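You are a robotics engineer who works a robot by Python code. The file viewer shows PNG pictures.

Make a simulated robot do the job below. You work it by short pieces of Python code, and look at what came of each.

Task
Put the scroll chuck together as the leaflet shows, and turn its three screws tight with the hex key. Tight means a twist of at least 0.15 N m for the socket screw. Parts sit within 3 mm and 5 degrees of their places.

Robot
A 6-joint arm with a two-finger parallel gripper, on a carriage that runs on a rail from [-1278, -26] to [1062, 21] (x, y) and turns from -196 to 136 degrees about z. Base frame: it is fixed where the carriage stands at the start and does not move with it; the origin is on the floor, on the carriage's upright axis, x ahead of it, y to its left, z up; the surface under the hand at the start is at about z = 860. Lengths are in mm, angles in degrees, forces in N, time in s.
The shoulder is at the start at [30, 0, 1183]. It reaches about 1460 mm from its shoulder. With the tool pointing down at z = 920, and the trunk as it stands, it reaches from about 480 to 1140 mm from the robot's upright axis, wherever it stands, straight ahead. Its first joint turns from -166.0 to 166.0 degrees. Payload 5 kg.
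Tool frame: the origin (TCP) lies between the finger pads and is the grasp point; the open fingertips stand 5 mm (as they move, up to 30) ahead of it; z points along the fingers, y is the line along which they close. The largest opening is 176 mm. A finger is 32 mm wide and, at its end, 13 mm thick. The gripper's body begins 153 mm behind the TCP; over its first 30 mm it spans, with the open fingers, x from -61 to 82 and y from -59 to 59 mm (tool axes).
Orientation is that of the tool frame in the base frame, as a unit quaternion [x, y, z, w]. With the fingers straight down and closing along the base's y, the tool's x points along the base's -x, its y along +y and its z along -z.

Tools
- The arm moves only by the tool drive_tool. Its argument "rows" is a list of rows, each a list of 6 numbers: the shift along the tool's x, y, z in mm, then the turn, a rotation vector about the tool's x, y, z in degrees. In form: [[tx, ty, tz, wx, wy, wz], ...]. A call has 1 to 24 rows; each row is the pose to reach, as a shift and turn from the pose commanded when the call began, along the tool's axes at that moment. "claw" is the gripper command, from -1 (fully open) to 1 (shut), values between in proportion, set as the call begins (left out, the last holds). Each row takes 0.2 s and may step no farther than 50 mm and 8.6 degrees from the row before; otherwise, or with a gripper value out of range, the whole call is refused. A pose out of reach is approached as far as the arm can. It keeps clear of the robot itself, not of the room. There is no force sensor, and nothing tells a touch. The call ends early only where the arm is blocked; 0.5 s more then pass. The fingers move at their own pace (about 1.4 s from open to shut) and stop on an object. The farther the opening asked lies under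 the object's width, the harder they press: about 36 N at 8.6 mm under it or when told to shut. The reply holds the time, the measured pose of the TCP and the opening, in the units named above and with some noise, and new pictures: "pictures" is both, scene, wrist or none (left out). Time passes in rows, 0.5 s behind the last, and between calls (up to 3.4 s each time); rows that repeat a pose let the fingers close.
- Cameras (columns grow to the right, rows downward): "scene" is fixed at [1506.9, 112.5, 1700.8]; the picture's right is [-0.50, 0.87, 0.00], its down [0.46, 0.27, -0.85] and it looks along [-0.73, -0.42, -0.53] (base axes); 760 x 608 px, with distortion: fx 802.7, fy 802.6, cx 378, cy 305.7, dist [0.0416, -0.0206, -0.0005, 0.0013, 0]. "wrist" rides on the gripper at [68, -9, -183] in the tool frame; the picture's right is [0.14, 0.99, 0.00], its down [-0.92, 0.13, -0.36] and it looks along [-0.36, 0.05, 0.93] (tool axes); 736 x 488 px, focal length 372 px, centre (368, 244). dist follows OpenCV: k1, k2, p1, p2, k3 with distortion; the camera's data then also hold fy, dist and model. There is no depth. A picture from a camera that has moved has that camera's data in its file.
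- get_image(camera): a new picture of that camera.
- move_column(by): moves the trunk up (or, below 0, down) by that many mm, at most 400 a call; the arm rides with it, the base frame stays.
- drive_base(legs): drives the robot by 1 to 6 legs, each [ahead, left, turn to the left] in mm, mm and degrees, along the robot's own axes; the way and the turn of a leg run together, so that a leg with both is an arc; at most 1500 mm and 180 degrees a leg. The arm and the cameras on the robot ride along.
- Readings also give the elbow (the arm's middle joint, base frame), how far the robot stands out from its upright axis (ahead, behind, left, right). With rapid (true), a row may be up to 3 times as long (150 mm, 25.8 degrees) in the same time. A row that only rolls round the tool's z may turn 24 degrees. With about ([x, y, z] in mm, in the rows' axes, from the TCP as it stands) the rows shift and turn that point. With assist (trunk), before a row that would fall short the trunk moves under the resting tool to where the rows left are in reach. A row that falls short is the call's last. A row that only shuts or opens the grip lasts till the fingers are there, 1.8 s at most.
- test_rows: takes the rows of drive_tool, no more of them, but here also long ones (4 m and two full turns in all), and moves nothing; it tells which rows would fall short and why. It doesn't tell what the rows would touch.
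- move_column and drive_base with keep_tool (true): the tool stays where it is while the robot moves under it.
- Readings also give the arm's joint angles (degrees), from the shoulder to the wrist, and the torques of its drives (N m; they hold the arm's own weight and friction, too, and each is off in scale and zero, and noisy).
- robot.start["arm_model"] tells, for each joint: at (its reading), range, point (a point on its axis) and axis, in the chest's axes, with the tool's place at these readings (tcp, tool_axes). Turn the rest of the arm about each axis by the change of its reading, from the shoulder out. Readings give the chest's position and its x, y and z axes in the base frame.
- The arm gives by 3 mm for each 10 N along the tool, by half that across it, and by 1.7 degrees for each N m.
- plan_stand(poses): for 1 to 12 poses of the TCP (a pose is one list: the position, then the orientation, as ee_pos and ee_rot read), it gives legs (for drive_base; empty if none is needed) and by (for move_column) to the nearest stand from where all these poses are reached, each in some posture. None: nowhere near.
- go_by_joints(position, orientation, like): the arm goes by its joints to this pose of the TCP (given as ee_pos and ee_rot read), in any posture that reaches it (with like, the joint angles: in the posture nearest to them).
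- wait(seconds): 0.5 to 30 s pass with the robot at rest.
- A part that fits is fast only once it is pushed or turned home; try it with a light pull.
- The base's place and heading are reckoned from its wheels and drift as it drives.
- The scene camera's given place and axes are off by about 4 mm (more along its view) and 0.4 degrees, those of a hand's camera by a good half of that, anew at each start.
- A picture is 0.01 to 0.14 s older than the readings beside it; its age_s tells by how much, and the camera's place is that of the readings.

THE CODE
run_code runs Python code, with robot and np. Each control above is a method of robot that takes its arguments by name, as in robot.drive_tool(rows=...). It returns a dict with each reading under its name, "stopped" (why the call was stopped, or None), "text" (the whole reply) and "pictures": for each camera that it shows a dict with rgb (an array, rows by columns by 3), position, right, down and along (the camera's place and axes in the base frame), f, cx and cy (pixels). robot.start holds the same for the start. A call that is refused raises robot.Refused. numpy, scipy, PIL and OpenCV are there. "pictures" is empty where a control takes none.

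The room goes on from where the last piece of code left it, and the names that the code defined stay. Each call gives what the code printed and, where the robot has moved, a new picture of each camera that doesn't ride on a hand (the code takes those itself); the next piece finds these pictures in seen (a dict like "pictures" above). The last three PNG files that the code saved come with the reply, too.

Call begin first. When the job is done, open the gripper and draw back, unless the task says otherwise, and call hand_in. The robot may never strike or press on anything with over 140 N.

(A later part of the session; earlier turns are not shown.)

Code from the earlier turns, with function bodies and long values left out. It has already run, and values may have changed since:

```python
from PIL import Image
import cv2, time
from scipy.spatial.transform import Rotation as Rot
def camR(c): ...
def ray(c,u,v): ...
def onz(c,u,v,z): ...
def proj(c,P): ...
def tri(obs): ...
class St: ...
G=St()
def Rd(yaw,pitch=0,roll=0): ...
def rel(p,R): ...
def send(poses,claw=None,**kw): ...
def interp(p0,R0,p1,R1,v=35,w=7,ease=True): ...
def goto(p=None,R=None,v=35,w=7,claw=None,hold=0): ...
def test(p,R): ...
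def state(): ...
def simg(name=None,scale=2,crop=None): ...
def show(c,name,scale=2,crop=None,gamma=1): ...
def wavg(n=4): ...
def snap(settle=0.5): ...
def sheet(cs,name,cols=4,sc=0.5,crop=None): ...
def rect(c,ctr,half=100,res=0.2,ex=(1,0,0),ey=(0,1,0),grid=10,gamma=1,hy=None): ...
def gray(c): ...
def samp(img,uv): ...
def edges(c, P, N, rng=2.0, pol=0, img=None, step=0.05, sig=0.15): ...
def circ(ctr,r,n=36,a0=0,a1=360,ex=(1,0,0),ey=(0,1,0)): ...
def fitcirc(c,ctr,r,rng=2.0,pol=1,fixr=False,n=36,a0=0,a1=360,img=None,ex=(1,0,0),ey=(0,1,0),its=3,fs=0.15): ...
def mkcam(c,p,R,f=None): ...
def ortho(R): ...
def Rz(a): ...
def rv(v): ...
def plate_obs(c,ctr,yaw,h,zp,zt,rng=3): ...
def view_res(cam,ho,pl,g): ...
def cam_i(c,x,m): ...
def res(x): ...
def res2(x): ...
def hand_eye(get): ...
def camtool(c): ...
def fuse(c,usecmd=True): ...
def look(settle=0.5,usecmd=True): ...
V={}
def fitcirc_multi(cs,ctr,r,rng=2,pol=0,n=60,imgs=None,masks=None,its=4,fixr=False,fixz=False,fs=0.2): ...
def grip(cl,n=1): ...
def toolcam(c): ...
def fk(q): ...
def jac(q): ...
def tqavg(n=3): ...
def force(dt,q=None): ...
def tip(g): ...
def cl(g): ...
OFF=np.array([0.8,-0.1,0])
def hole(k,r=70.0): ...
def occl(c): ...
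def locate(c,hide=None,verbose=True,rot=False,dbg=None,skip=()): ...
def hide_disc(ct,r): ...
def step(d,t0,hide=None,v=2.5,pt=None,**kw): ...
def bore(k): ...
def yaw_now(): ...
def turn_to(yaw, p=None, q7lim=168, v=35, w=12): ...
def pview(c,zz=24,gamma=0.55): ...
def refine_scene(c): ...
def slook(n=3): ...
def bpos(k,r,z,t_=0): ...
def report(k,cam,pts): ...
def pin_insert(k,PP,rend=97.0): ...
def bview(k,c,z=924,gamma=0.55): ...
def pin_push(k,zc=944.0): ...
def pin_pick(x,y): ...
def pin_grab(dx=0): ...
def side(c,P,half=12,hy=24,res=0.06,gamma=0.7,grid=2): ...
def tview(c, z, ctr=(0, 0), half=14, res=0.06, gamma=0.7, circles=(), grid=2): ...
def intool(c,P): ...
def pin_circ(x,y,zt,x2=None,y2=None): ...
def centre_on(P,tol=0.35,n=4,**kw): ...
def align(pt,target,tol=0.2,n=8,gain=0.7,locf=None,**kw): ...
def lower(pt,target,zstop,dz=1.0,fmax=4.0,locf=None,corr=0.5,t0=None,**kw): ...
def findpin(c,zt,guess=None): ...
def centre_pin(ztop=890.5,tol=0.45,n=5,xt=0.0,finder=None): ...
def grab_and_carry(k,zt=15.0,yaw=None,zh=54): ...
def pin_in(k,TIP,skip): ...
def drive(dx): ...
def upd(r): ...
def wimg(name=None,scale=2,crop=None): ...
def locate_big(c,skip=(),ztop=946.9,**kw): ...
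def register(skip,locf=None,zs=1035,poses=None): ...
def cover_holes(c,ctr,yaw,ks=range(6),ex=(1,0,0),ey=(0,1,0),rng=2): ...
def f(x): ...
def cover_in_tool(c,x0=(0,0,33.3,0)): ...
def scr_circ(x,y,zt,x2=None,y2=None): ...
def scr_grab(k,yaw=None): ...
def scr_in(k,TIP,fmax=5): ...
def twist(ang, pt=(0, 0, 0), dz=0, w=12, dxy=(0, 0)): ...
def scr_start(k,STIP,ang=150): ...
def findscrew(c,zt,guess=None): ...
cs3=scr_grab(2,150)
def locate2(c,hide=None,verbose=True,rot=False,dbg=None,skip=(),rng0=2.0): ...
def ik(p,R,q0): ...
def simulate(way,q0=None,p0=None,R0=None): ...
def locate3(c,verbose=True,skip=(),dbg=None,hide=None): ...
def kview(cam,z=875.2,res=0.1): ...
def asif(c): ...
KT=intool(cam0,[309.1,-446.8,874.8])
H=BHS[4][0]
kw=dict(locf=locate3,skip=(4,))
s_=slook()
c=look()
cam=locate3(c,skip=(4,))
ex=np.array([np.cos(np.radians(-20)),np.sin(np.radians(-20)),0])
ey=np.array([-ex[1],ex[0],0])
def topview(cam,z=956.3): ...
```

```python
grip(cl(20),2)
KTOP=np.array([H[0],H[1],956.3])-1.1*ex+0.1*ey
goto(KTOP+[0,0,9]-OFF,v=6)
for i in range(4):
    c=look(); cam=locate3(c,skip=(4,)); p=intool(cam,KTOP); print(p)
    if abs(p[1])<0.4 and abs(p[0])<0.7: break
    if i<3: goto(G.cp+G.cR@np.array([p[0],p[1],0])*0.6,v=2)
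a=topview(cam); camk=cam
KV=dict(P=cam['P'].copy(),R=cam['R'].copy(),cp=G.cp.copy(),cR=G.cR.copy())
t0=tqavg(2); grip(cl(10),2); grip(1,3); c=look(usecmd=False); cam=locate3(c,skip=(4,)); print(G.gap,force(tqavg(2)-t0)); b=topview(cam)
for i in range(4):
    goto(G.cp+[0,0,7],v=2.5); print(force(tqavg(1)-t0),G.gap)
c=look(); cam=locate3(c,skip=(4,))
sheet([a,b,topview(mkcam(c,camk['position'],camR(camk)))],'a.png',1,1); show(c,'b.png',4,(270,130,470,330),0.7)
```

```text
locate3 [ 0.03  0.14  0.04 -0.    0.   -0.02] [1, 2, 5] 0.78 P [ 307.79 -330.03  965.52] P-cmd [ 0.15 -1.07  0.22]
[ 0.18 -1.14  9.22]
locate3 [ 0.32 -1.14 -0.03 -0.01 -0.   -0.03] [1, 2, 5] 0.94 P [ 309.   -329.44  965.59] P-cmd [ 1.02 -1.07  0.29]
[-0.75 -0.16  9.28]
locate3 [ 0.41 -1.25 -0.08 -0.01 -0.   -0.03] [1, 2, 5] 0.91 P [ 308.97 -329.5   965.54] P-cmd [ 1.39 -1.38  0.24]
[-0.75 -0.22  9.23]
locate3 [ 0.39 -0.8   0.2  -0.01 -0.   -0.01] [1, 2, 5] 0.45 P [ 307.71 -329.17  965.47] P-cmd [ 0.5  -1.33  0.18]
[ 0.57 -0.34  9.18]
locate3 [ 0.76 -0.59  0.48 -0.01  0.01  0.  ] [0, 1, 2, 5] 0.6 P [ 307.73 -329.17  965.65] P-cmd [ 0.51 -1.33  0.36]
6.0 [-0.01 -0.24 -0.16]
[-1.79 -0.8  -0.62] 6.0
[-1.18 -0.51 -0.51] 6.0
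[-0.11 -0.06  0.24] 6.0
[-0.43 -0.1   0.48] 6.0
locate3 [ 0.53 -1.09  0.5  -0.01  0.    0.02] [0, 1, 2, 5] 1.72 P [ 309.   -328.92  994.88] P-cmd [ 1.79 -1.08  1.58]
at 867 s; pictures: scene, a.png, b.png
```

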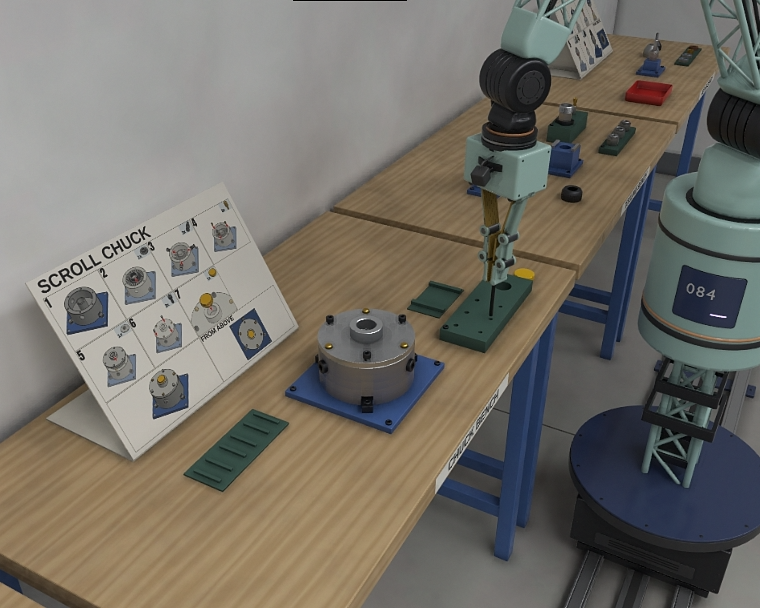

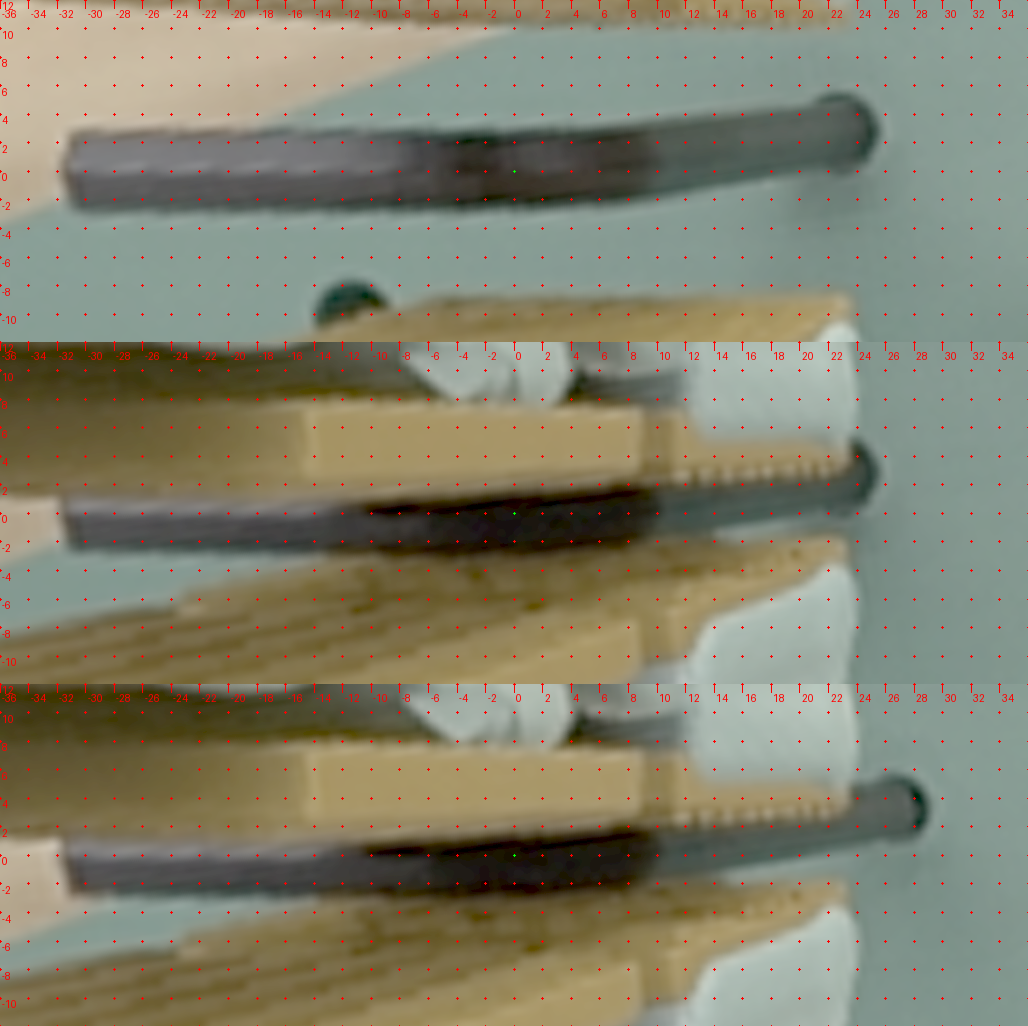

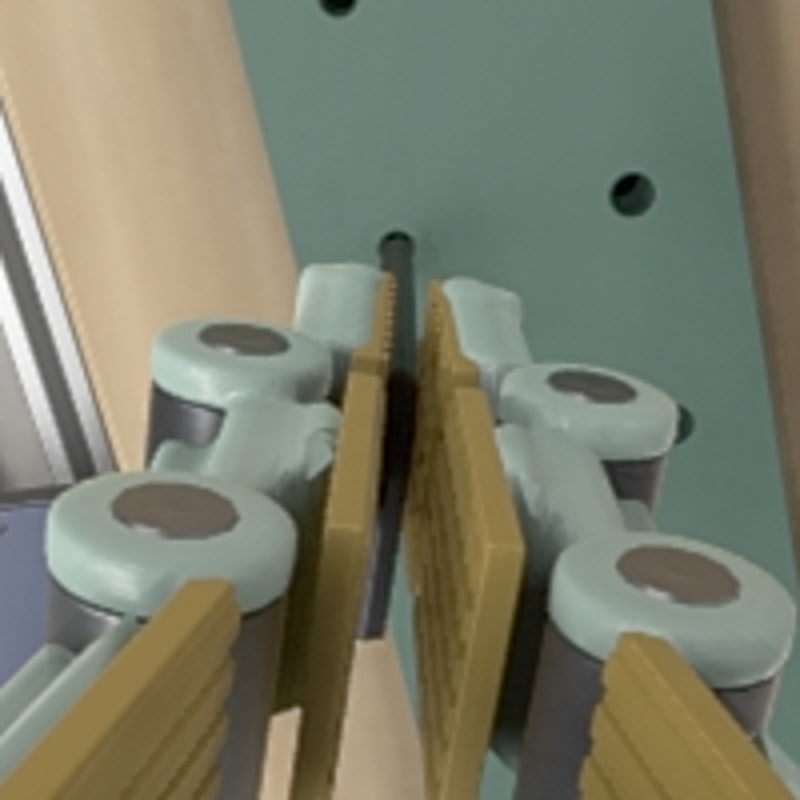

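```python
goto([G.cp[0],G.cp[1],1110],Rd(-20,0),v=15); turn_to(90,[480,-420,1110]); turn_to(150,[561,-400,1100])
KZ=101.3
c=look(); cam=locate2(c); a=tview(c,KZ,half=10,res=0.04,grid=1,gamma=0.6)
SV={0:[],2:[],4:[]}
def screw_views(k,yaws,zt=1092):
    out=[]
    for y in yaws:
        turn_to(y,np.r_[hole(k)[:2],zt]-Rd(y)@np.array([30,0,0])-OFF,v=25); c=look(); out.append(locate2(c,verbose=False))
    return out
for k in (2,0,4): SV[k]=screw_views(k,(150,120,90,60) if k!=0 else (60,90,120,150))
ims=[]
for k in (0,2,4):
    ims+=[rect(c,np.r_[hole(k)[:2],971.5],9,0.05,grid=0,gamma=0.45) for c in SV[k]]
sheet(ims,'b.png',4,1); sheet([a],'a.png',1,1)
```

```text
locate shift [ 0.04 -0.07 -0.51  0.   -0.    0.08] n 128 med 0.12 P [ 562.72 -400.07 1099.54] P-cmd [ 1.72 -0.07 -0.46]
at 898 s; pictures: scene, b.png, a.png
```

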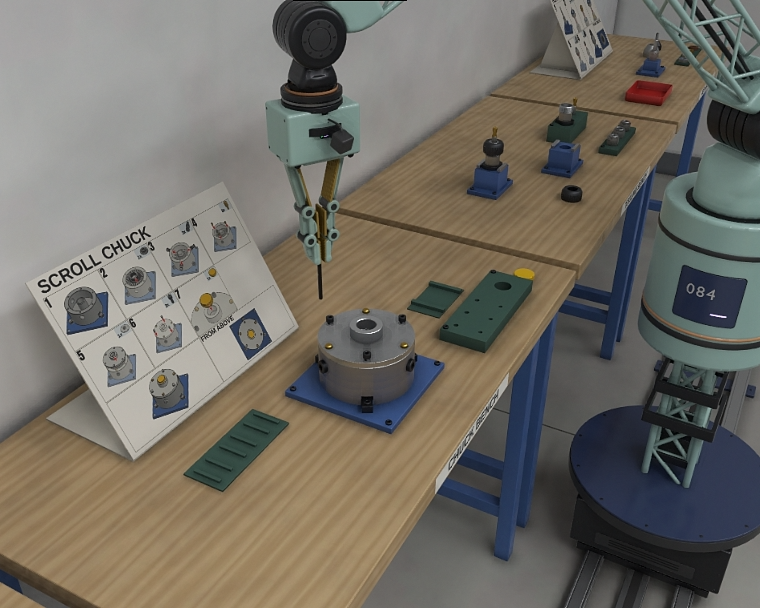

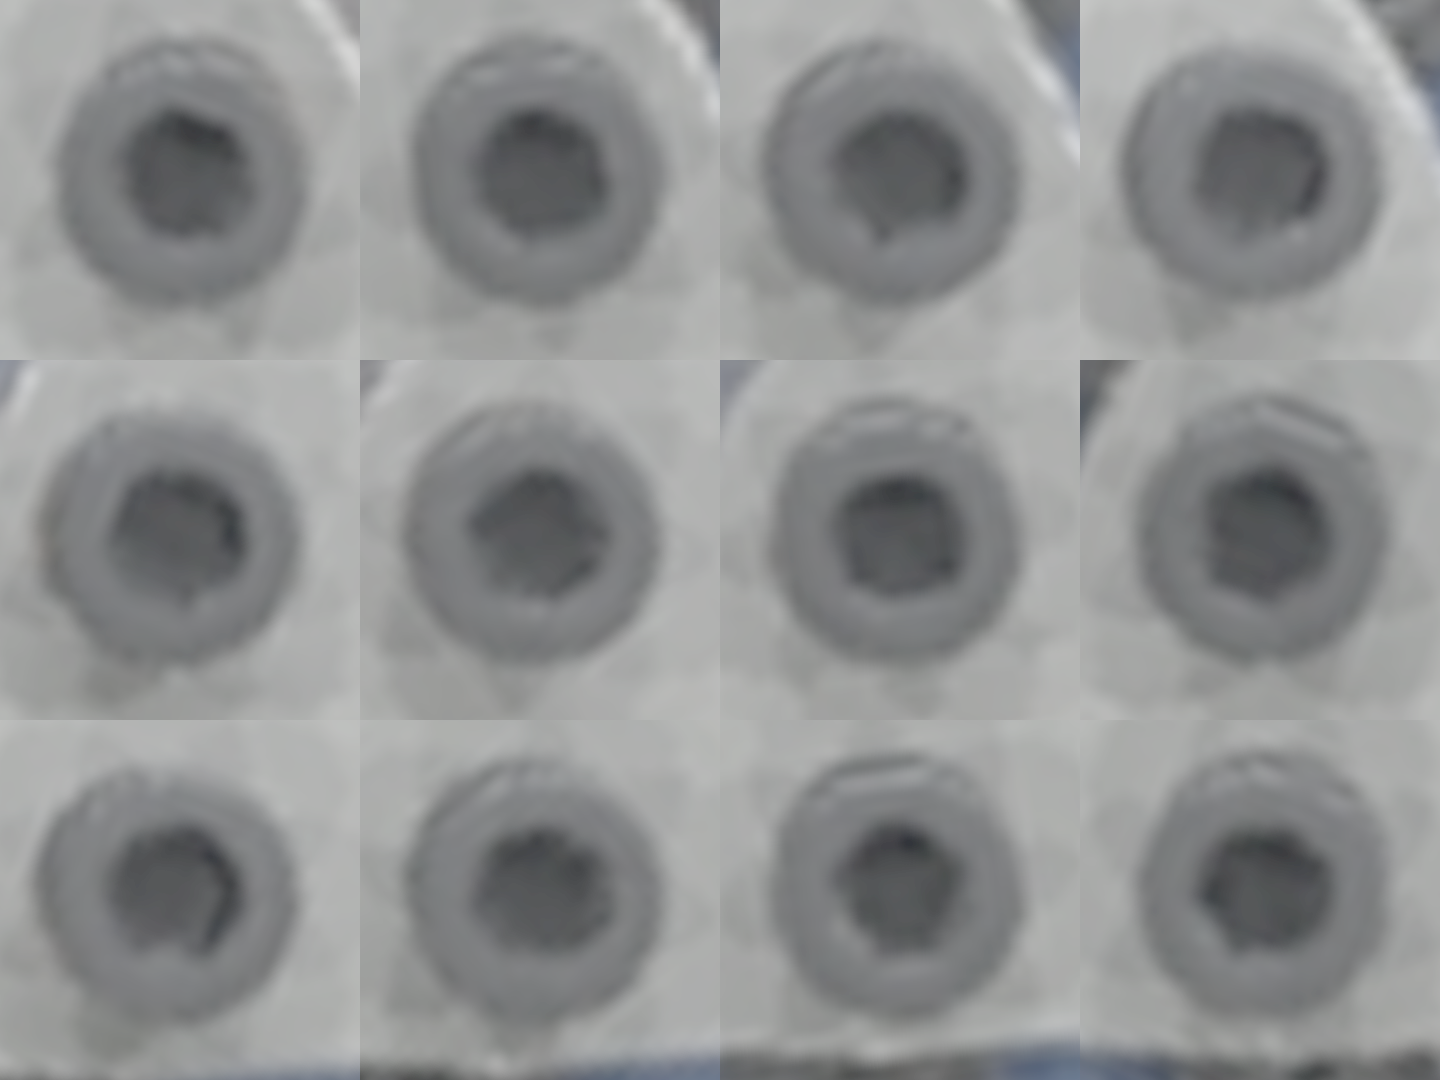

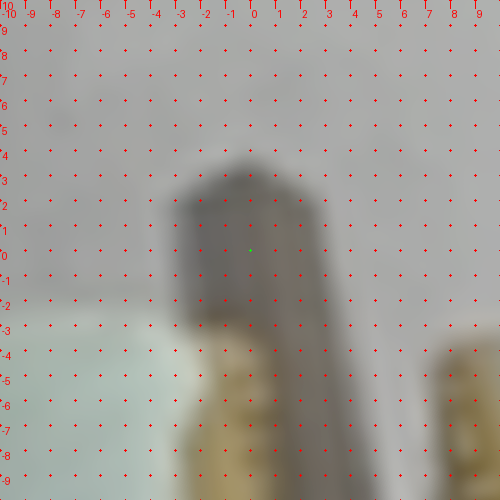

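```python
def hexphase(cams,ctr):
    zs=[]; cs_=[]
    for c in cams:
        ct,r,e=fitcirc(c,ctr,3.3,1.2,1,n=48,fs=0.5); cs_.append(ct)
        th=np.radians(np.arange(0,360,5)); N=np.c_[np.cos(th),np.sin(th),0*th]
        v=np.mean([samp(gray(c),proj(c,ct+N*rr)) for rr in (3.0,3.3,3.6)],0)
        zs.append(-np.mean(v*np.exp(6j*th))/ (np.mean(samp(gray(c),proj(c,ct+N*4.8)))-np.mean(samp(gray(c),proj(c,ct+N*1.5)))))
    zs=np.array(zs); return (np.degrees(np.angle(zs.mean()))/6)%60,(np.degrees(np.angle(zs))/6)%60,np.abs(zs)*100,np.mean(cs_,0)
for k in (0,2,4):
    ph=hexphase(SV[k],np.r_[hole(k)[:2],971.0]); print(k,ph[:3],ph[3]-hole(k))
    print('   head',[ (fitcirc(c,np.r_[hole(k)[:2],970.5],6.3,1.2,1,n=48)[0]-hole(k))[:2] for c in SV[k]])
# the same measure on the close pictures taken while the screws were in the fingers (angle in tool axes)
print(hexphase([toolcam(x) for x in cs3],np.array([-3.2,-0.1,19.5]))[:3])
```

```text
0 (np.float64(29.082166173533874), array([46.08, 35.59, 18.41, 25.18]), array([1.46, 0.51, 1.43, 1.16])) [ 0.17  0.29 23.  ]
   head [array([0.2 , 0.18]), array([-0.15,  0.36]), array([-0.36,  0.19]), array([-0.31,  0.27])]
2 (np.float64(35.27330456298034), array([30.99, 48.3 , 29.65, 30.82]), array([0.43, 1.28, 0.65, 1.56])) [ 0.08  0.2  23.  ]
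   head [array([-0.46,  0.04]), array([-0.37,  0.16]), array([-0.11,  0.24]), array([0.23, 0.36])]
4 (np.float64(4.686153325374158), array([58.08, 21.56,  9.33,  5.21]), array([2.1 , 0.86, 0.76, 2.5 ])) [ 0.1   0.44 23.  ]
   head [array([-0.6 ,  0.16]), array([-0.26,  0.21]), array([-0.11,  0.58]), array([0.19, 0.66])]
(np.float64(26.10584313283584), array([26.73, 26.01, 25.29]), array([11.74, 14.44,  7.28]))
at 898 s; pictures: none, as the robot has not moved
```

```python
def close_views(k,yaw,ztcp=1003):
    n,t=bore(k); out=[]; P=np.r_[hole(k)[:2],0]
    turn_to(yaw,P-Rd(yaw)@np.array([62,0,0])+[0,0,1100]-OFF,v=30)
    for dy,dx,dz in ((0,0,0),(8,2,2),(-8,5,4),(4,-3,1)):
        goto(P-Rd(yaw+dy)@np.array([62+dx,0,0])+[0,0,ztcp+dz]-OFF,Rd(yaw+dy),v=20); c=look(); out.append(locate2(c,verbose=False))
    goto([G.cp[0],G.cp[1],1100],v=25)
    return out
SC2={}
SC2[4]=close_views(4,91); SC2[0]=close_views(0,211); SC2[2]=close_views(2,300)
ims=[]
for k in (0,2,4):
    ph=hexphase(SC2[k],np.r_[hole(k)[:2],971.0]); print(k,ph[:3],ph[3]-hole(k))
    print(fitcirc_multi(SC2[k]+SV[k],np.r_[hole(k)[:2],971],3.3,1.2,1)[0]-np.r_[hole(k),0])
    ims+=[rect(c,np.r_[hole(k)[:2],971.0],9,0.05,grid=0,gamma=0.45) for c in SC2[k]]
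sheet(ims,'b.png',4,1)
```

```text
0 (np.float64(31.956522701432604), array([30.36, 37.34, 31.59, 25.17]), array([2.68, 2.24, 1.53, 1.06])) [-0.08 -0.1  23.  ]
[ 0.12  0.16 22.56  3.41]
2 (np.float64(31.883592719446707), array([36.53, 47.52, 22.36, 34.62]), array([0.87, 0.55, 1.93, 2.36])) [ 0.31 -0.11 23.  ]
[ 0.19 -0.01 21.14  3.38]
4 (np.float64(5.566489469855676), array([ 0.92,  4.85, 10.02, 49.12]), array([0.14, 2.71, 1.44, 0.39])) [-0.04  0.31 23.  ]
[ 0.14  0.29 21.53  3.38]
at 930 s; pictures: scene, b.png
```

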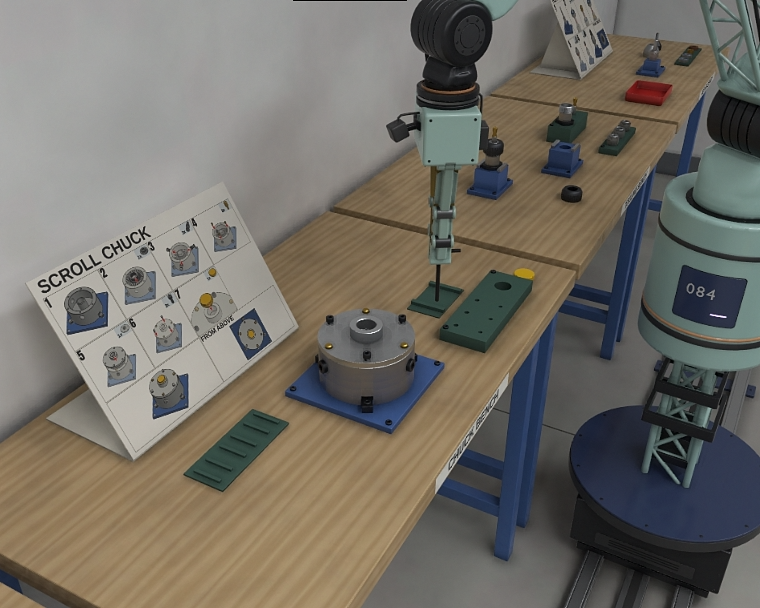

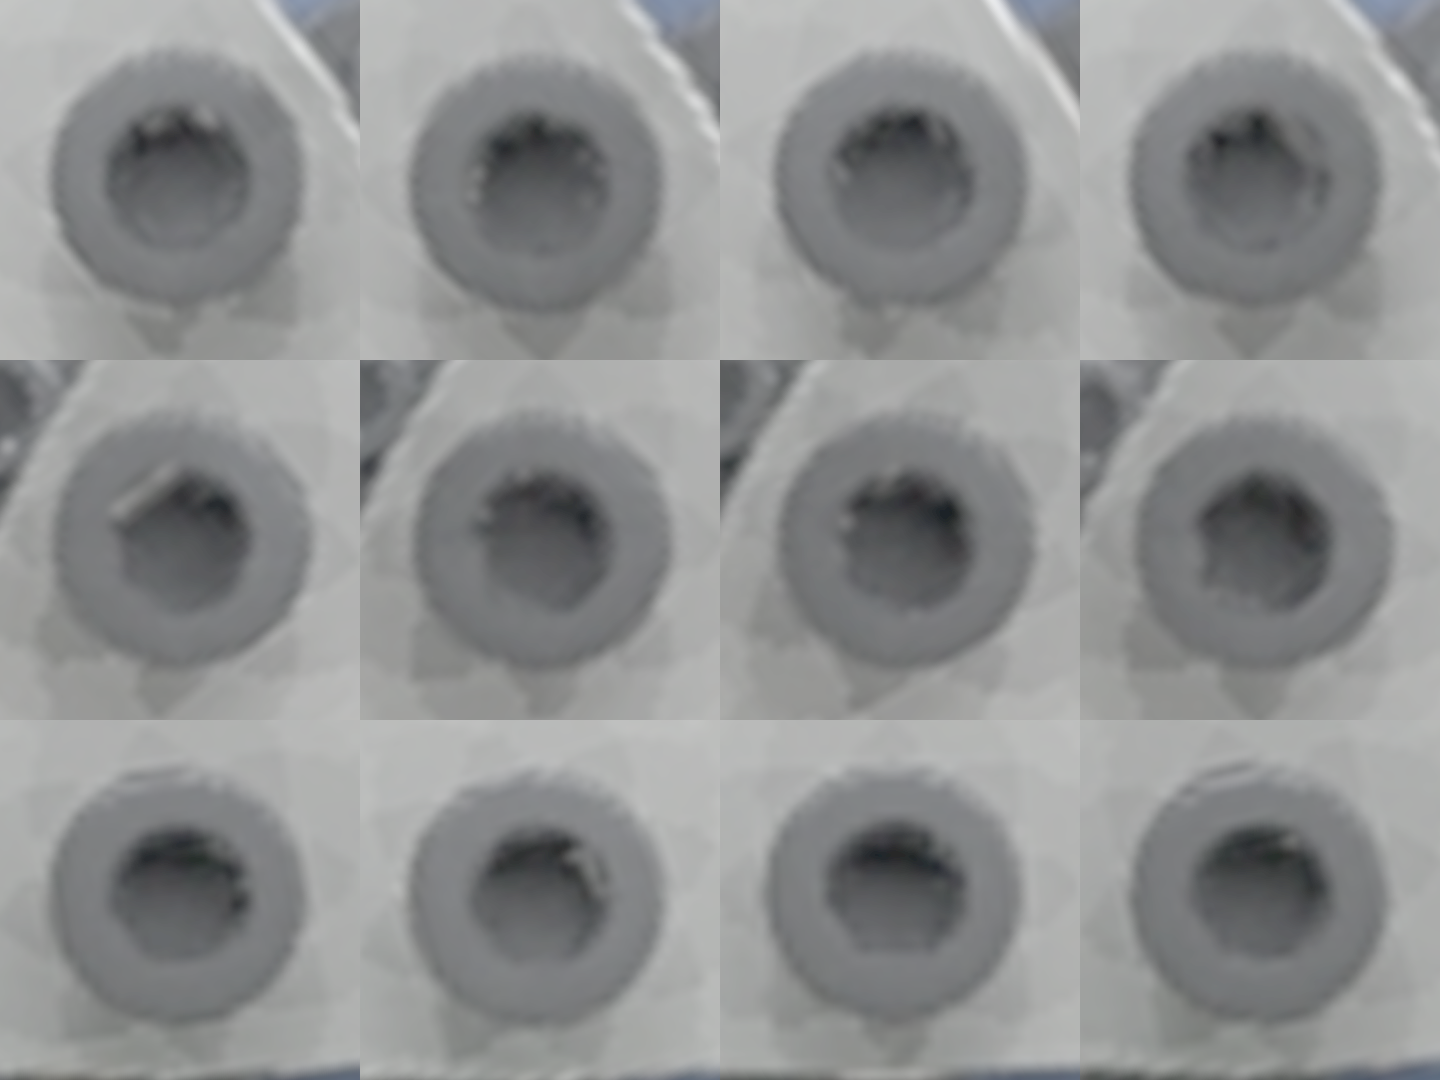

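```python
KTIP=np.array([0.4,-0.17,101.3])
SCR={0:dict(c=hole(0)[:2]+[0.05,0.1],ph=31.0,top=971.0,turned=0),2:dict(c=hole(2)[:2]+[0.15,0.0],ph=33.0,top=971.0,turned=0),4:dict(c=hole(4)[:2]+[0.05,0.3],ph=6.5,top=971.3,turned=0)}
def start_yaw(k):
    # yaw with the hex in phase and joint 7 as far negative as allowed
    y=yaw_now(); best=None
    for m in range(-12,13):
        yy=SCR[k]['ph']+60*m; q7=G.q[6]-(yy-y)
        if -166<=q7 and (best is None or q7<best[1]): best=(yy-y,q7)
    return best[0]
def hover(k,h=2.0):
    T=np.r_[SCR[k]['c'],SCR[k]['top']]; c=look(); cam=locate2(c,verbose=False); G.cam=cam; e=cam['P']+cam['R']@KTIP-T
    goto(G.cp-e+[0,0,h],v=4); return T
def engage(k,verbose=True):
    T=hover(k); kw=dict(locf=locate2)
    align(KTIP,T,tol=0.45,gain=0.5,n=6,**kw)
    e,F=lower(KTIP,T,-6,corr=0.3,fmax=2.5,**kw)
    return e,F
k=2
goto(np.r_[SCR[k]['c'],1090]-OFF,v=20); twist(-start_yaw(k),KTIP); state(); print(yaw_now())
e,F=engage(k)
show(G.cam,'a.png',4,(250,100,490,300),0.7); Image.fromarray(side(slook(),np.r_[SCR[k]['c'],975],16,20,0.06,grid=1,gamma=0.6)).save('b.png')
```

```text
p [ 501.68 -415.1  1089.14] dp [ 2.24 -0.64 -0.86] dR [0.   0.   0.01] gap 6.0 q [  31.5   33.9    0.    97.    -0.1   49.1 -124.7] tq [  0.7  -72.11   1.2  -19.2   -0.38  -0.02  -0.2 ] t 932.5
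-87.0
 align e [-0.91  1.34  1.43]
 align e [-0.91  1.36  1.41]
 align e [-0.    0.34  1.37]
 e [ 1.23 -0.2   0.23] P-cmd [ 1.15 -0.13 -0.78] F [-0.01 -0.19 -0.55] gap 6.0
 e [ 0.54 -0.67  0.39] P-cmd [ 0.98 -0.67  0.37] F [-0.12  0.12  0.56] gap 6.0
 e [ 0.26 -0.1  -0.48] P-cmd [ 1.27 -0.51  0.51] F [-0.34  0.51  0.83] gap 6.0
 e [ 0.27 -0.12 -0.54] P-cmd [ 1.29 -0.52  1.44] F [-0.55  0.47  3.26] gap 6.0
at 941 s; pictures: scene, a.png, b.png
```

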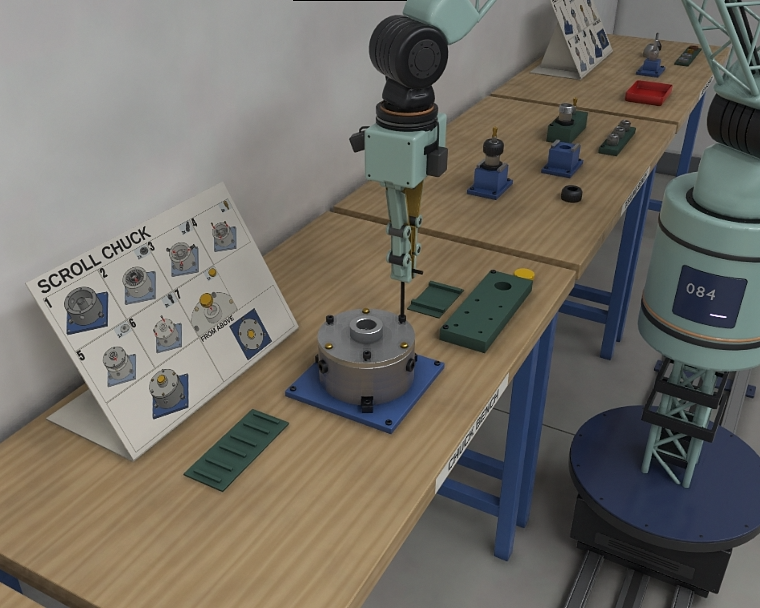

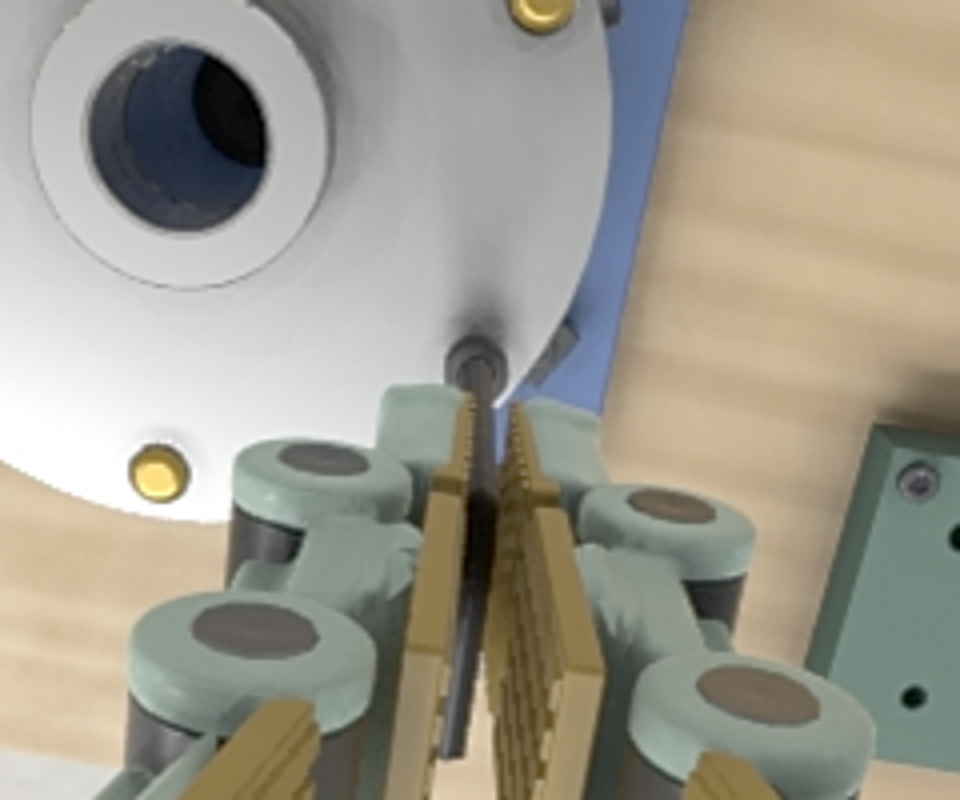

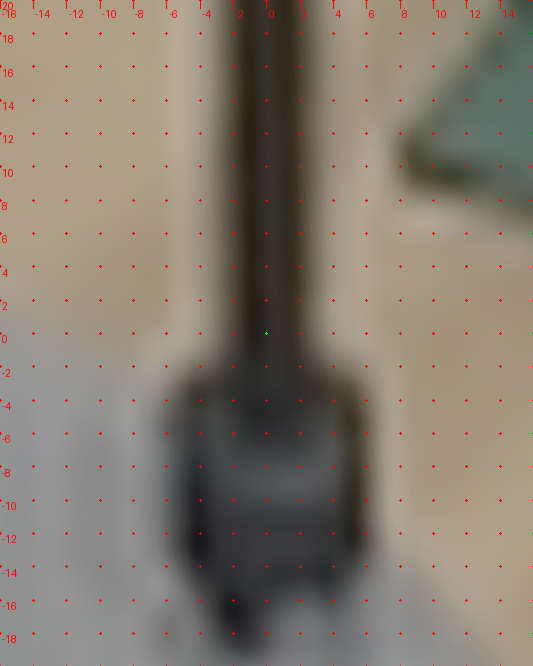

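```python
def probe(k,t0,tag=''):
    tq=tqavg(1); c=look(0,False); cam=locate2(c,verbose=False); G.cam=cam; T=np.r_[SCR[k]['c'],SCR[k]['top']]
    e=cam['P']+cam['R']@KTIP-T; F=force(tq-t0); lag=np.degrees(Rot.from_matrix(cam['R']@G.cR.T).as_rotvec())[2]
    print(tag,'yaw %.1f'%yaw_now(),'e',e,'P-cmd',cam['P']-G.cp,'F',F,'tq7 %.2f lag %.2f gap %.1f'%(tq[6],lag,G.gap)); return e,F,cam['P']-G.cp
t0=G.t0
for i in range(12):
    twist(5,KTIP); e,F,d=probe(k,t0)
    if e[2]<-1.3: break
```

```text
yaw -92.0 e [-0.2  -0.04 -1.63] P-cmd [ 0.52 -0.61  0.36] F [-0.11  0.93  0.3 ] tq7 -0.03 lag 0.13 gap 6.0
at 942 s; pictures: scene
```

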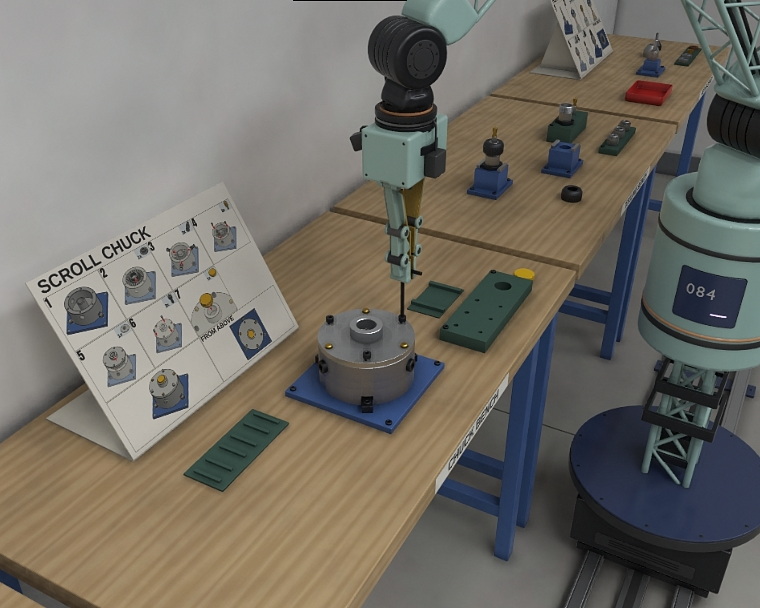

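```python
for i in range(7):
    goto(G.cp+[0,0,-1],v=1.5); e,F,d=probe(k,t0)
    if F[2]>3: break
Image.fromarray(tview(G.cam,KZ+e[2],half=10,res=0.04,grid=1,gamma=0.6)).save('a.png')
```

```text
yaw -92.0 e [-0.08 -0.14 -1.94] P-cmd [ 0.69 -0.86  1.05] F [-0.46  1.65  1.18] tq7 -0.15 lag 0.15 gap 6.0
 yaw -92.0 e [ 0.33 -0.33 -3.59] P-cmd [ 1.43 -1.34  0.4 ] F [-0.77  2.24  0.14] tq7 -0.21 lag 0.16 gap 6.0
 yaw -92.0 e [ 0.17 -0.18 -4.71] P-cmd [ 1.04 -0.78  0.28] F [-0.4   1.64  0.37] tq7 -0.12 lag 0.15 gap 6.0
 yaw -92.0 e [ 0.4  -0.22 -4.71] P-cmd [ 1.39 -0.7   1.28] F [-0.17  1.09  2.47] tq7 -0.15 lag 0.14 gap 6.0
 yaw -92.0 e [ 0.39 -0.23 -4.72] P-cmd [ 1.32 -0.6   2.27] F [-0.16  0.75  3.79] tq7 -0.10 lag 0.14 gap 6.0
at 947 s; pictures: scene, a.png
```

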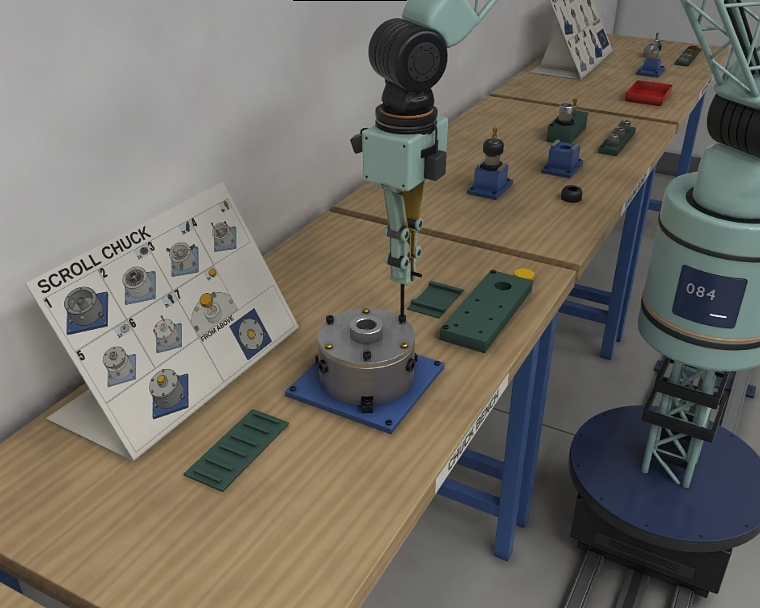

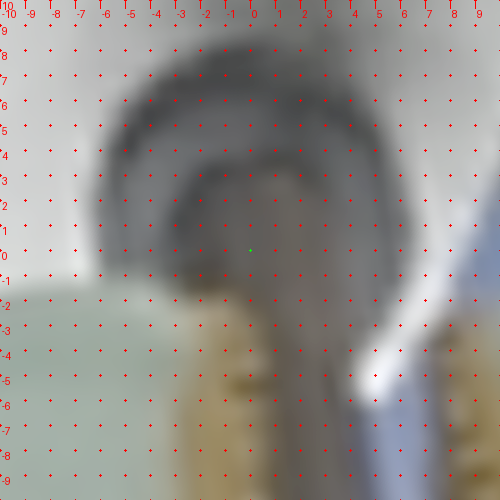

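```python
goto(G.cp+[0.1,0.5,0.8],v=1.5)
while G.q[6]<144:
    twist(24,KTIP,-24/360*1.25); SCR[k]['turned']+=24; e,F,d=probe(k,t0,'q7 %.0f'%G.q[6])
    if abs(G.tq[6]+0.1)>0.2: break
```

```text
q7 -95 yaw -116.0 e [ 0.13 -0.5  -5.01] P-cmd [ 1.17 -1.18  1.26] F [-0.13  0.24  3.51] tq7 -0.13 lag 0.06 gap 6.0
q7 -71 yaw -140.0 e [-0.25 -0.46 -5.19] P-cmd [ 0.21 -1.04  1.16] F [-0.04  0.22  1.23] tq7 -0.17 lag -0.01 gap 6.0
q7 -48 yaw -164.0 e [-0.53 -0.53 -5.22] P-cmd [ 0.14 -1.12  1.22] F [0.17 0.05 0.04] tq7 -0.09 lag 0.28 gap 6.0
q7 -23 yaw 172.0 e [-0.89 -0.11 -5.57] P-cmd [-0.15 -0.49  0.95] F [-0.39 -0.37  3.66] tq7 -0.18 lag 0.07 gap 6.0
q7 1 yaw 148.0 e [-0.16  0.27 -5.88] P-cmd [ 0.93 -0.33  0.72] F [-0.47 -1.99  3.29] tq7 -0.13 lag 0.07 gap 6.0
q7 25 yaw 124.0 e [-0.15  0.1  -5.82] P-cmd [ 0.15 -0.28  0.87] F [-0.31 -0.26  4.1 ] tq7 -0.12 lag 0.09 gap 6.0
q7 48 yaw 100.0 e [ 0.04  0.05 -5.8 ] P-cmd [ 0.99 -0.7   0.97] F [-0.26  0.42  3.88] tq7 -0.17 lag 0.16 gap 6.0
q7 73 yaw 76.0 e [-0.02  0.24 -5.59] P-cmd [0.84 0.09 1.27] F [ 0.33 -1.25  3.87] tq7 -0.09 lag -0.11 gap 6.0
q7 96 yaw 52.0 e [-0.16 -0.14 -5.9 ] P-cmd [ 0.24 -1.05  1.04] F [-0.42 -0.4   4.3 ] tq7 -0.07 lag -0.12 gap 6.0
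q7 121 yaw 28.0 e [-0.04  0.25 -6.1 ] P-cmd [ 0.24 -0.12  0.92] F [-0.25 -0.05  4.22] tq7 -0.11 lag -0.01 gap 6.0
q7 144 yaw 4.0 e [-0.01  0.06 -6.12] P-cmd [ 0.43 -0.52  0.99] F [0.05 0.18 6.16] tq7 -0.07 lag -0.06 gap 6.0
at 967 s; pictures: scene
```

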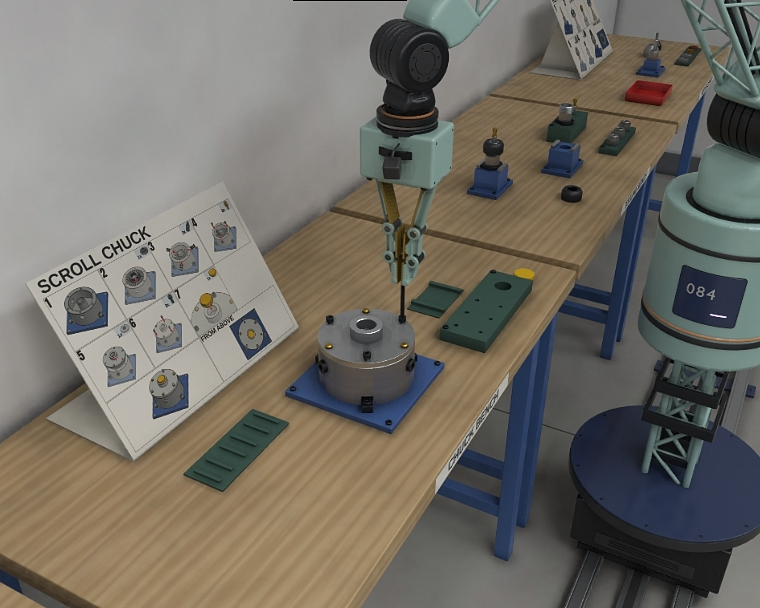

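```python
def seat(k,quiet=True):
    T=np.r_[SCR[k]['c'],SCR[k]['top']]
    import io,contextlib
    buf=io.StringIO()
    with contextlib.redirect_stdout(buf if quiet else __import__('sys').stdout):
        e,F=engage(k); t0=G.t0; tries=0
        for it in range(40):
            if F[2]>2.5 and e[2]<-3.4: break
            if F[2]>2.0:
                ang=[4,4,-12,-4,-4,24,4,4,4,4,4,4,4,4][min(tries,13)]; tries+=1
                if G.q[6]+ang<-170: ang=4
                twist(ang,KTIP,dxy=-e[:2]*0.3)
            else: goto(G.cp+[-e[0]*0.2,-e[1]*0.2,-1],v=1.5)
            e,F,d=probe(k,t0)
            if tries>20: break
    ok=F[2]>2.5 and e[2]<-3.4 and e[2]>-6.2
    print('seat',k,'ok' if ok else 'FAILED','e',e,'tip z %.2f'%(e[2]+SCR[k]['top']),'F',F,'wiggles',tries,'yaw %.1f q7 %.0f'%(yaw_now(),G.q[6]))
    if not ok: print(buf.getvalue())
    else:
        d=G.cam['P']-G.cp; goto(G.cp+[0,0,d[2]-1.2],v=1.5)
    return ok
def unseat(k,back=3):
    twist(-back,KTIP); e,F,d=probe(k,G.t0,'end'); SCR[k]['top']+=e[2]+4.7; SCR[k]['ph']=yaw_now()%60
    goto(G.cp+[0,0,d[2]+4.7+3],v=2); e,F,d=probe(k,G.t0,'out'); return e[2]>1
twist(16,KTIP,-0.05); SCR[k]['turned']+=16
if unseat(k):
    twist(-start_yaw(k),KTIP); ok=seat(k,False)
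Image.fromarray(tview(G.cam,KZ-4.7,half=10,res=0.04,grid=1,gamma=0.6)).save('a.png')
```

```text
end yaw -9.0 e [ 0.17 -0.05 -6.2 ] P-cmd [ 0.76 -0.73  0.95] F [-0.19  0.06  3.9 ] tq7 -0.11 lag 0.01 gap 6.0
out yaw -9.0 e [-0.11  0.16  3.06] P-cmd [ 0.51 -0.55  0.06] F [-0.04 -0.05 -0.02] tq7 -0.19 lag 0.09 gap 6.0
 align e [ 0.34 -0.67  1.84]
 align e [ 1.57 -0.09  1.95]
 align e [-0.33  0.25  1.54]
 e [-0.48 -1.13  1.61] P-cmd [ 0.81 -2.    0.59] F [-0.04 -0.29 -0.54] gap 6.0
 e [-0.26 -0.7  -0.17] P-cmd [ 0.73 -2.07 -0.19] F [0.39 0.43 1.25] gap 6.0
 e [ 0.05 -0.42 -1.71] P-cmd [ 1.05 -1.86 -0.73] F [ 0.73 -0.54 -0.22] gap 6.0
 e [-0.11 -0.1  -2.99] P-cmd [ 0.65 -1.02 -1.01] F [ 0.9  -1.68  0.44] gap 6.0
 e [-0.03 -0.25 -2.95] P-cmd [ 0.86 -1.46  0.03] F [ 0.68 -1.37  0.67] gap 6.0
 e [-0.08 -0.2  -2.98] P-cmd [ 0.83 -1.52  1.  ] F [ 0.52 -1.06  0.79] gap 6.0
 e [-0.18 -0.15 -4.63] P-cmd [ 0.65 -1.33  0.34] F [-0.07 -1.62  2.6 ] gap 6.0
seat 2 ok e [-0.18 -0.15 -4.63] tip z 964.86 F [-0.07 -1.62  2.6 ] wiggles 0 yaw -69.0 q7 -142
at 990 s; pictures: scene, a.png
```

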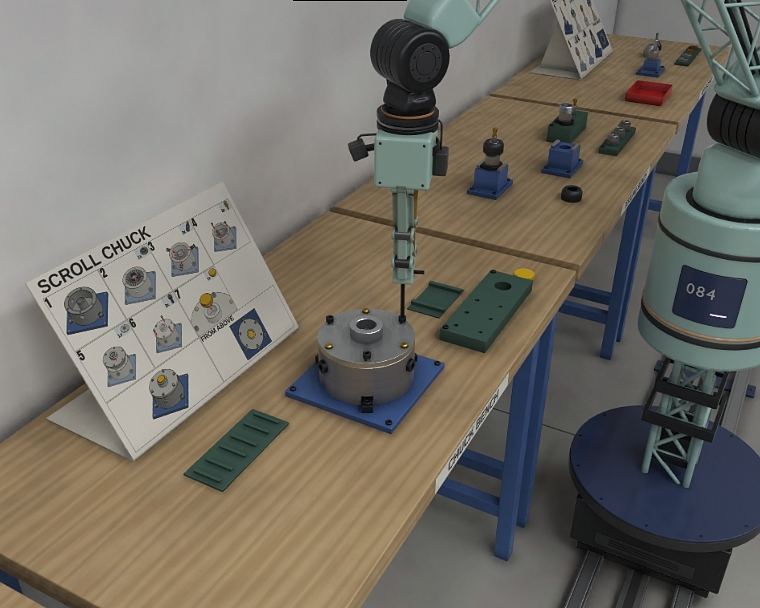

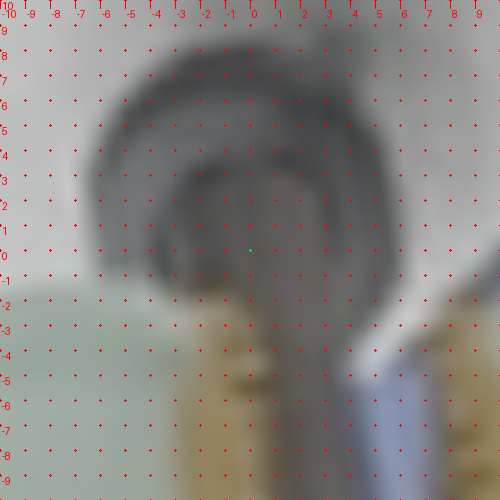

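```python
PITCH=1.9; TQ0=-0.125
def tq7(n=3): return tqavg(n)[6]-TQ0
def stroke(k,qmax=161,zfine=962.5):
    t0=G.t0; acc=999; z=None
    while G.q[6]<qmax:
        if acc>=45:
            e,F,d=probe(k,t0,'q7 %.0f'%G.q[6]); z=e[2]+SCR[k]['top']; acc=0; dzc=np.clip((d[2]-1.2)*0.6,-0.6,0.6); dxy=-e[:2]*0.15
        a=min(15 if z-acc/360*PITCH>zfine else 5,qmax+3-G.q[6])
        twist(a,KTIP,-a/360*PITCH+dzc,dxy=dxy); dzc=0; dxy=np.zeros(2); acc+=a; SCR[k]['turned']+=a
        if abs(G.tq[6]-TQ0)>0.1:
            t=tq7(3)
            if abs(t)>0.09: print('torque',t,'turned',SCR[k]['turned']); probe(k,t0,'hit'); return True
    return False
hit=stroke(k); print(hit,SCR[k])
```

```text
q7 -142 yaw -69.0 e [ 0.06 -0.01 -4.45] P-cmd [ 0.95 -0.96  1.38] F [ 0.51 -2.01  4.  ] tq7 -0.01 lag -0.24 gap 6.0
q7 -97 yaw -114.0 e [-0.33  0.23 -4.58] P-cmd [ 1.11 -0.93  1.38] F [ 0.47 -0.53  3.41] tq7 -0.13 lag -0.20 gap 6.0
q7 -52 yaw -159.0 e [-0.68  0.44 -4.92] P-cmd [ 0.05 -0.67  1.18] F [ 2.4  -0.64  1.21] tq7 -0.09 lag -0.06 gap 6.0
q7 -7 yaw 156.0 e [-0.58  0.91 -5.41] P-cmd [ 0.93 -0.05  0.93] F [-0.52 -1.9   3.31] tq7 -0.06 lag -0.24 gap 6.0
q7 38 yaw 111.0 e [-0.29  0.91 -5.19] P-cmd [0.82 0.02 1.55] F [ 0.22 -2.05  4.39] tq7 -0.07 lag -0.28 gap 6.0
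q7 82 yaw 66.0 e [ 0.47  0.7  -5.18] P-cmd [ 1.37 -0.9   1.59] F [-0.28 -0.11  6.93] tq7 -0.14 lag -0.14 gap 6.0
q7 128 yaw 21.0 e [ 0.18  0.45 -5.7 ] P-cmd [ 0.66 -0.62  1.08] F [-0.13 -0.45  3.87] tq7 -0.08 lag -0.17 gap 6.0
False {'c': array([ 500.07, -414.72]), 'ph': np.float64(51.00000000000004), 'top': np.float64(969.4997046628318), 'turned': np.float64(586.3)}
at 1025 s; pictures: scene
```

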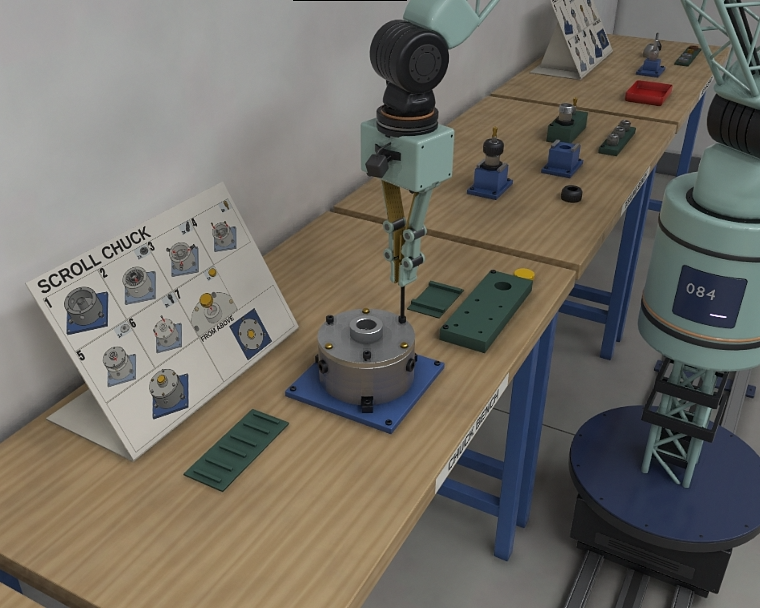

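```python
def cycle(k,n=3):
    for i in range(n):
        if not unseat(k): print('unseat problem'); return None
        twist(-start_yaw(k),KTIP)
        if not seat(k): return None
        if stroke(k): return True
    return False
t_=time.time(); print(cycle(k,2),SCR[k],time.time()-t_)
Image.fromarray(tview(G.cam,KZ-4.7,half=10,res=0.04,grid=1,gamma=0.6)).save('a.png'); Image.fromarray(side(slook(),np.r_[SCR[k]['c'],968],16,20,0.06,grid=1,gamma=0.6)).save('b.png')
```

```text
end yaw -12.3 e [ 0.09  0.07 -5.86] P-cmd [ 0.57 -0.72  1.18] F [1.02 0.66 3.99] tq7 -0.06 lag -0.24 gap 6.0
out yaw -12.3 e [-0.64 -0.06  3.03] P-cmd [ 0.37 -0.79  0.03] F [-0.36 -0.18  0.08] tq7 -0.10 lag -0.11 gap 6.0
seat 2 ok e [-0.07 -0.13 -4.53] tip z 963.81 F [ 0.31 -0.1   6.57] wiggles 3 yaw -68.3 q7 -143
q7 -143 yaw -68.3 e [-0.09 -0.14 -4.54] P-cmd [ 0.05 -1.29  1.19] F [ 0.34 -0.19  3.47] tq7 -0.11 lag -0.07 gap 6.0
q7 -98 yaw -113.3 e [ 0.16 -0.43 -4.18] P-cmd [ 0.76 -1.32  1.79] F [-1.36 -0.85  5.99] tq7 -0.13 lag 0.05 gap 6.0
q7 -53 yaw -158.3 e [-0.03 -0.13 -4.84] P-cmd [ 0.32 -1.1   1.01] F [-0.47 -0.27  6.43] tq7 -0.07 lag -0.05 gap 6.0
q7 -8 yaw 156.7 e [-0.47 -0.5  -5.2 ] P-cmd [-0.32 -1.68  1.01] F [1.21 0.56 3.7 ] tq7 -0.09 lag -0.02 gap 6.0
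q7 37 yaw 111.7 e [ 0.07  0.45 -5.08] P-cmd [ 0.17 -0.2   1.48] F [-0.39 -1.42  6.65] tq7 0.00 lag -0.08 gap 6.0
q7 82 yaw 66.7 e [-0.14  0.66 -5.28] P-cmd [ 0.07 -0.12  1.36] F [ 0.06 -0.21  6.63] tq7 -0.07 lag -0.04 gap 6.0
q7 127 yaw 21.7 e [ 0.3   0.43 -5.47] P-cmd [ 0.44 -0.69  1.3 ] F [ 0.06 -0.85  6.72] tq7 -0.08 lag -0.08 gap 6.0
end yaw -12.9 e [ 0.31 -0.   -5.73] P-cmd [ 0.38 -1.19  1.18] F [-0.72  1.04  6.79] tq7 -0.04 lag -0.20 gap 6.0
out yaw -12.9 e [0.47 0.13 1.88] P-cmd [ 0.47 -0.81 -1.12] F [-0.11 -0.03  0.83] tq7 -0.10 lag -0.13 gap 6.0
seat 2 ok e [ 0.1  -0.32 -4.63] tip z 962.68 F [-0.06  0.08  2.89] wiggles 3 yaw -68.9 q7 -143
q7 -143 yaw -68.9 e [ 0.12 -0.31 -4.64] P-cmd [ 0.37 -1.28  1.19] F [-0.2  -0.14  3.06] tq7 -0.08 lag 0.05 gap 6.0
q7 -98 yaw -113.9 e [ 0.06 -0.01 -4.52] P-cmd [ 0.22 -0.86  1.55] F [-0.7  -0.65  3.34] tq7 -0.07 lag -0.04 gap 6.0
q7 -52 yaw -158.9 e [-0.42  0.02 -4.99] P-cmd [-0.05 -0.5   1.1 ] F [ 0.09 -0.27  6.3 ] tq7 -0.13 lag -0.13 gap 6.0
q7 -7 yaw 156.1 e [ 0.24  0.16 -5.42] P-cmd [0.24 0.06 0.97] F [ 0.52 -1.74  6.84] tq7 -0.04 lag 0.25 gap 6.0
q7 38 yaw 111.1 e [ 0.17  1.   -5.2 ] P-cmd [0.6  0.59 1.57] F [-0.06 -0.53  3.96] tq7 -0.12 lag 0.11 gap 6.0
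q7 83 yaw 66.1 e [ 0.56  1.14 -5.24] P-cmd [1.01 0.67 1.54] F [ 0.4  -1.24  3.71] tq7 -0.15 lag -0.04 gap 6.0
q7 127 yaw 21.1 e [ 1.14  0.33 -5.45] P-cmd [ 1.29 -0.44  1.36] F [-0.3 -0.4  3.6] tq7 -0.11 lag -0.17 gap 6.0
False {'c': array([ 500.07, -414.72]), 'ph': np.float64(47.100000000000065), 'top': np.float64(967.3070363559118), 'turned': np.float64(1198.9)} 339.40934586524963
at 1179 s; pictures: scene, a.png, b.png
```

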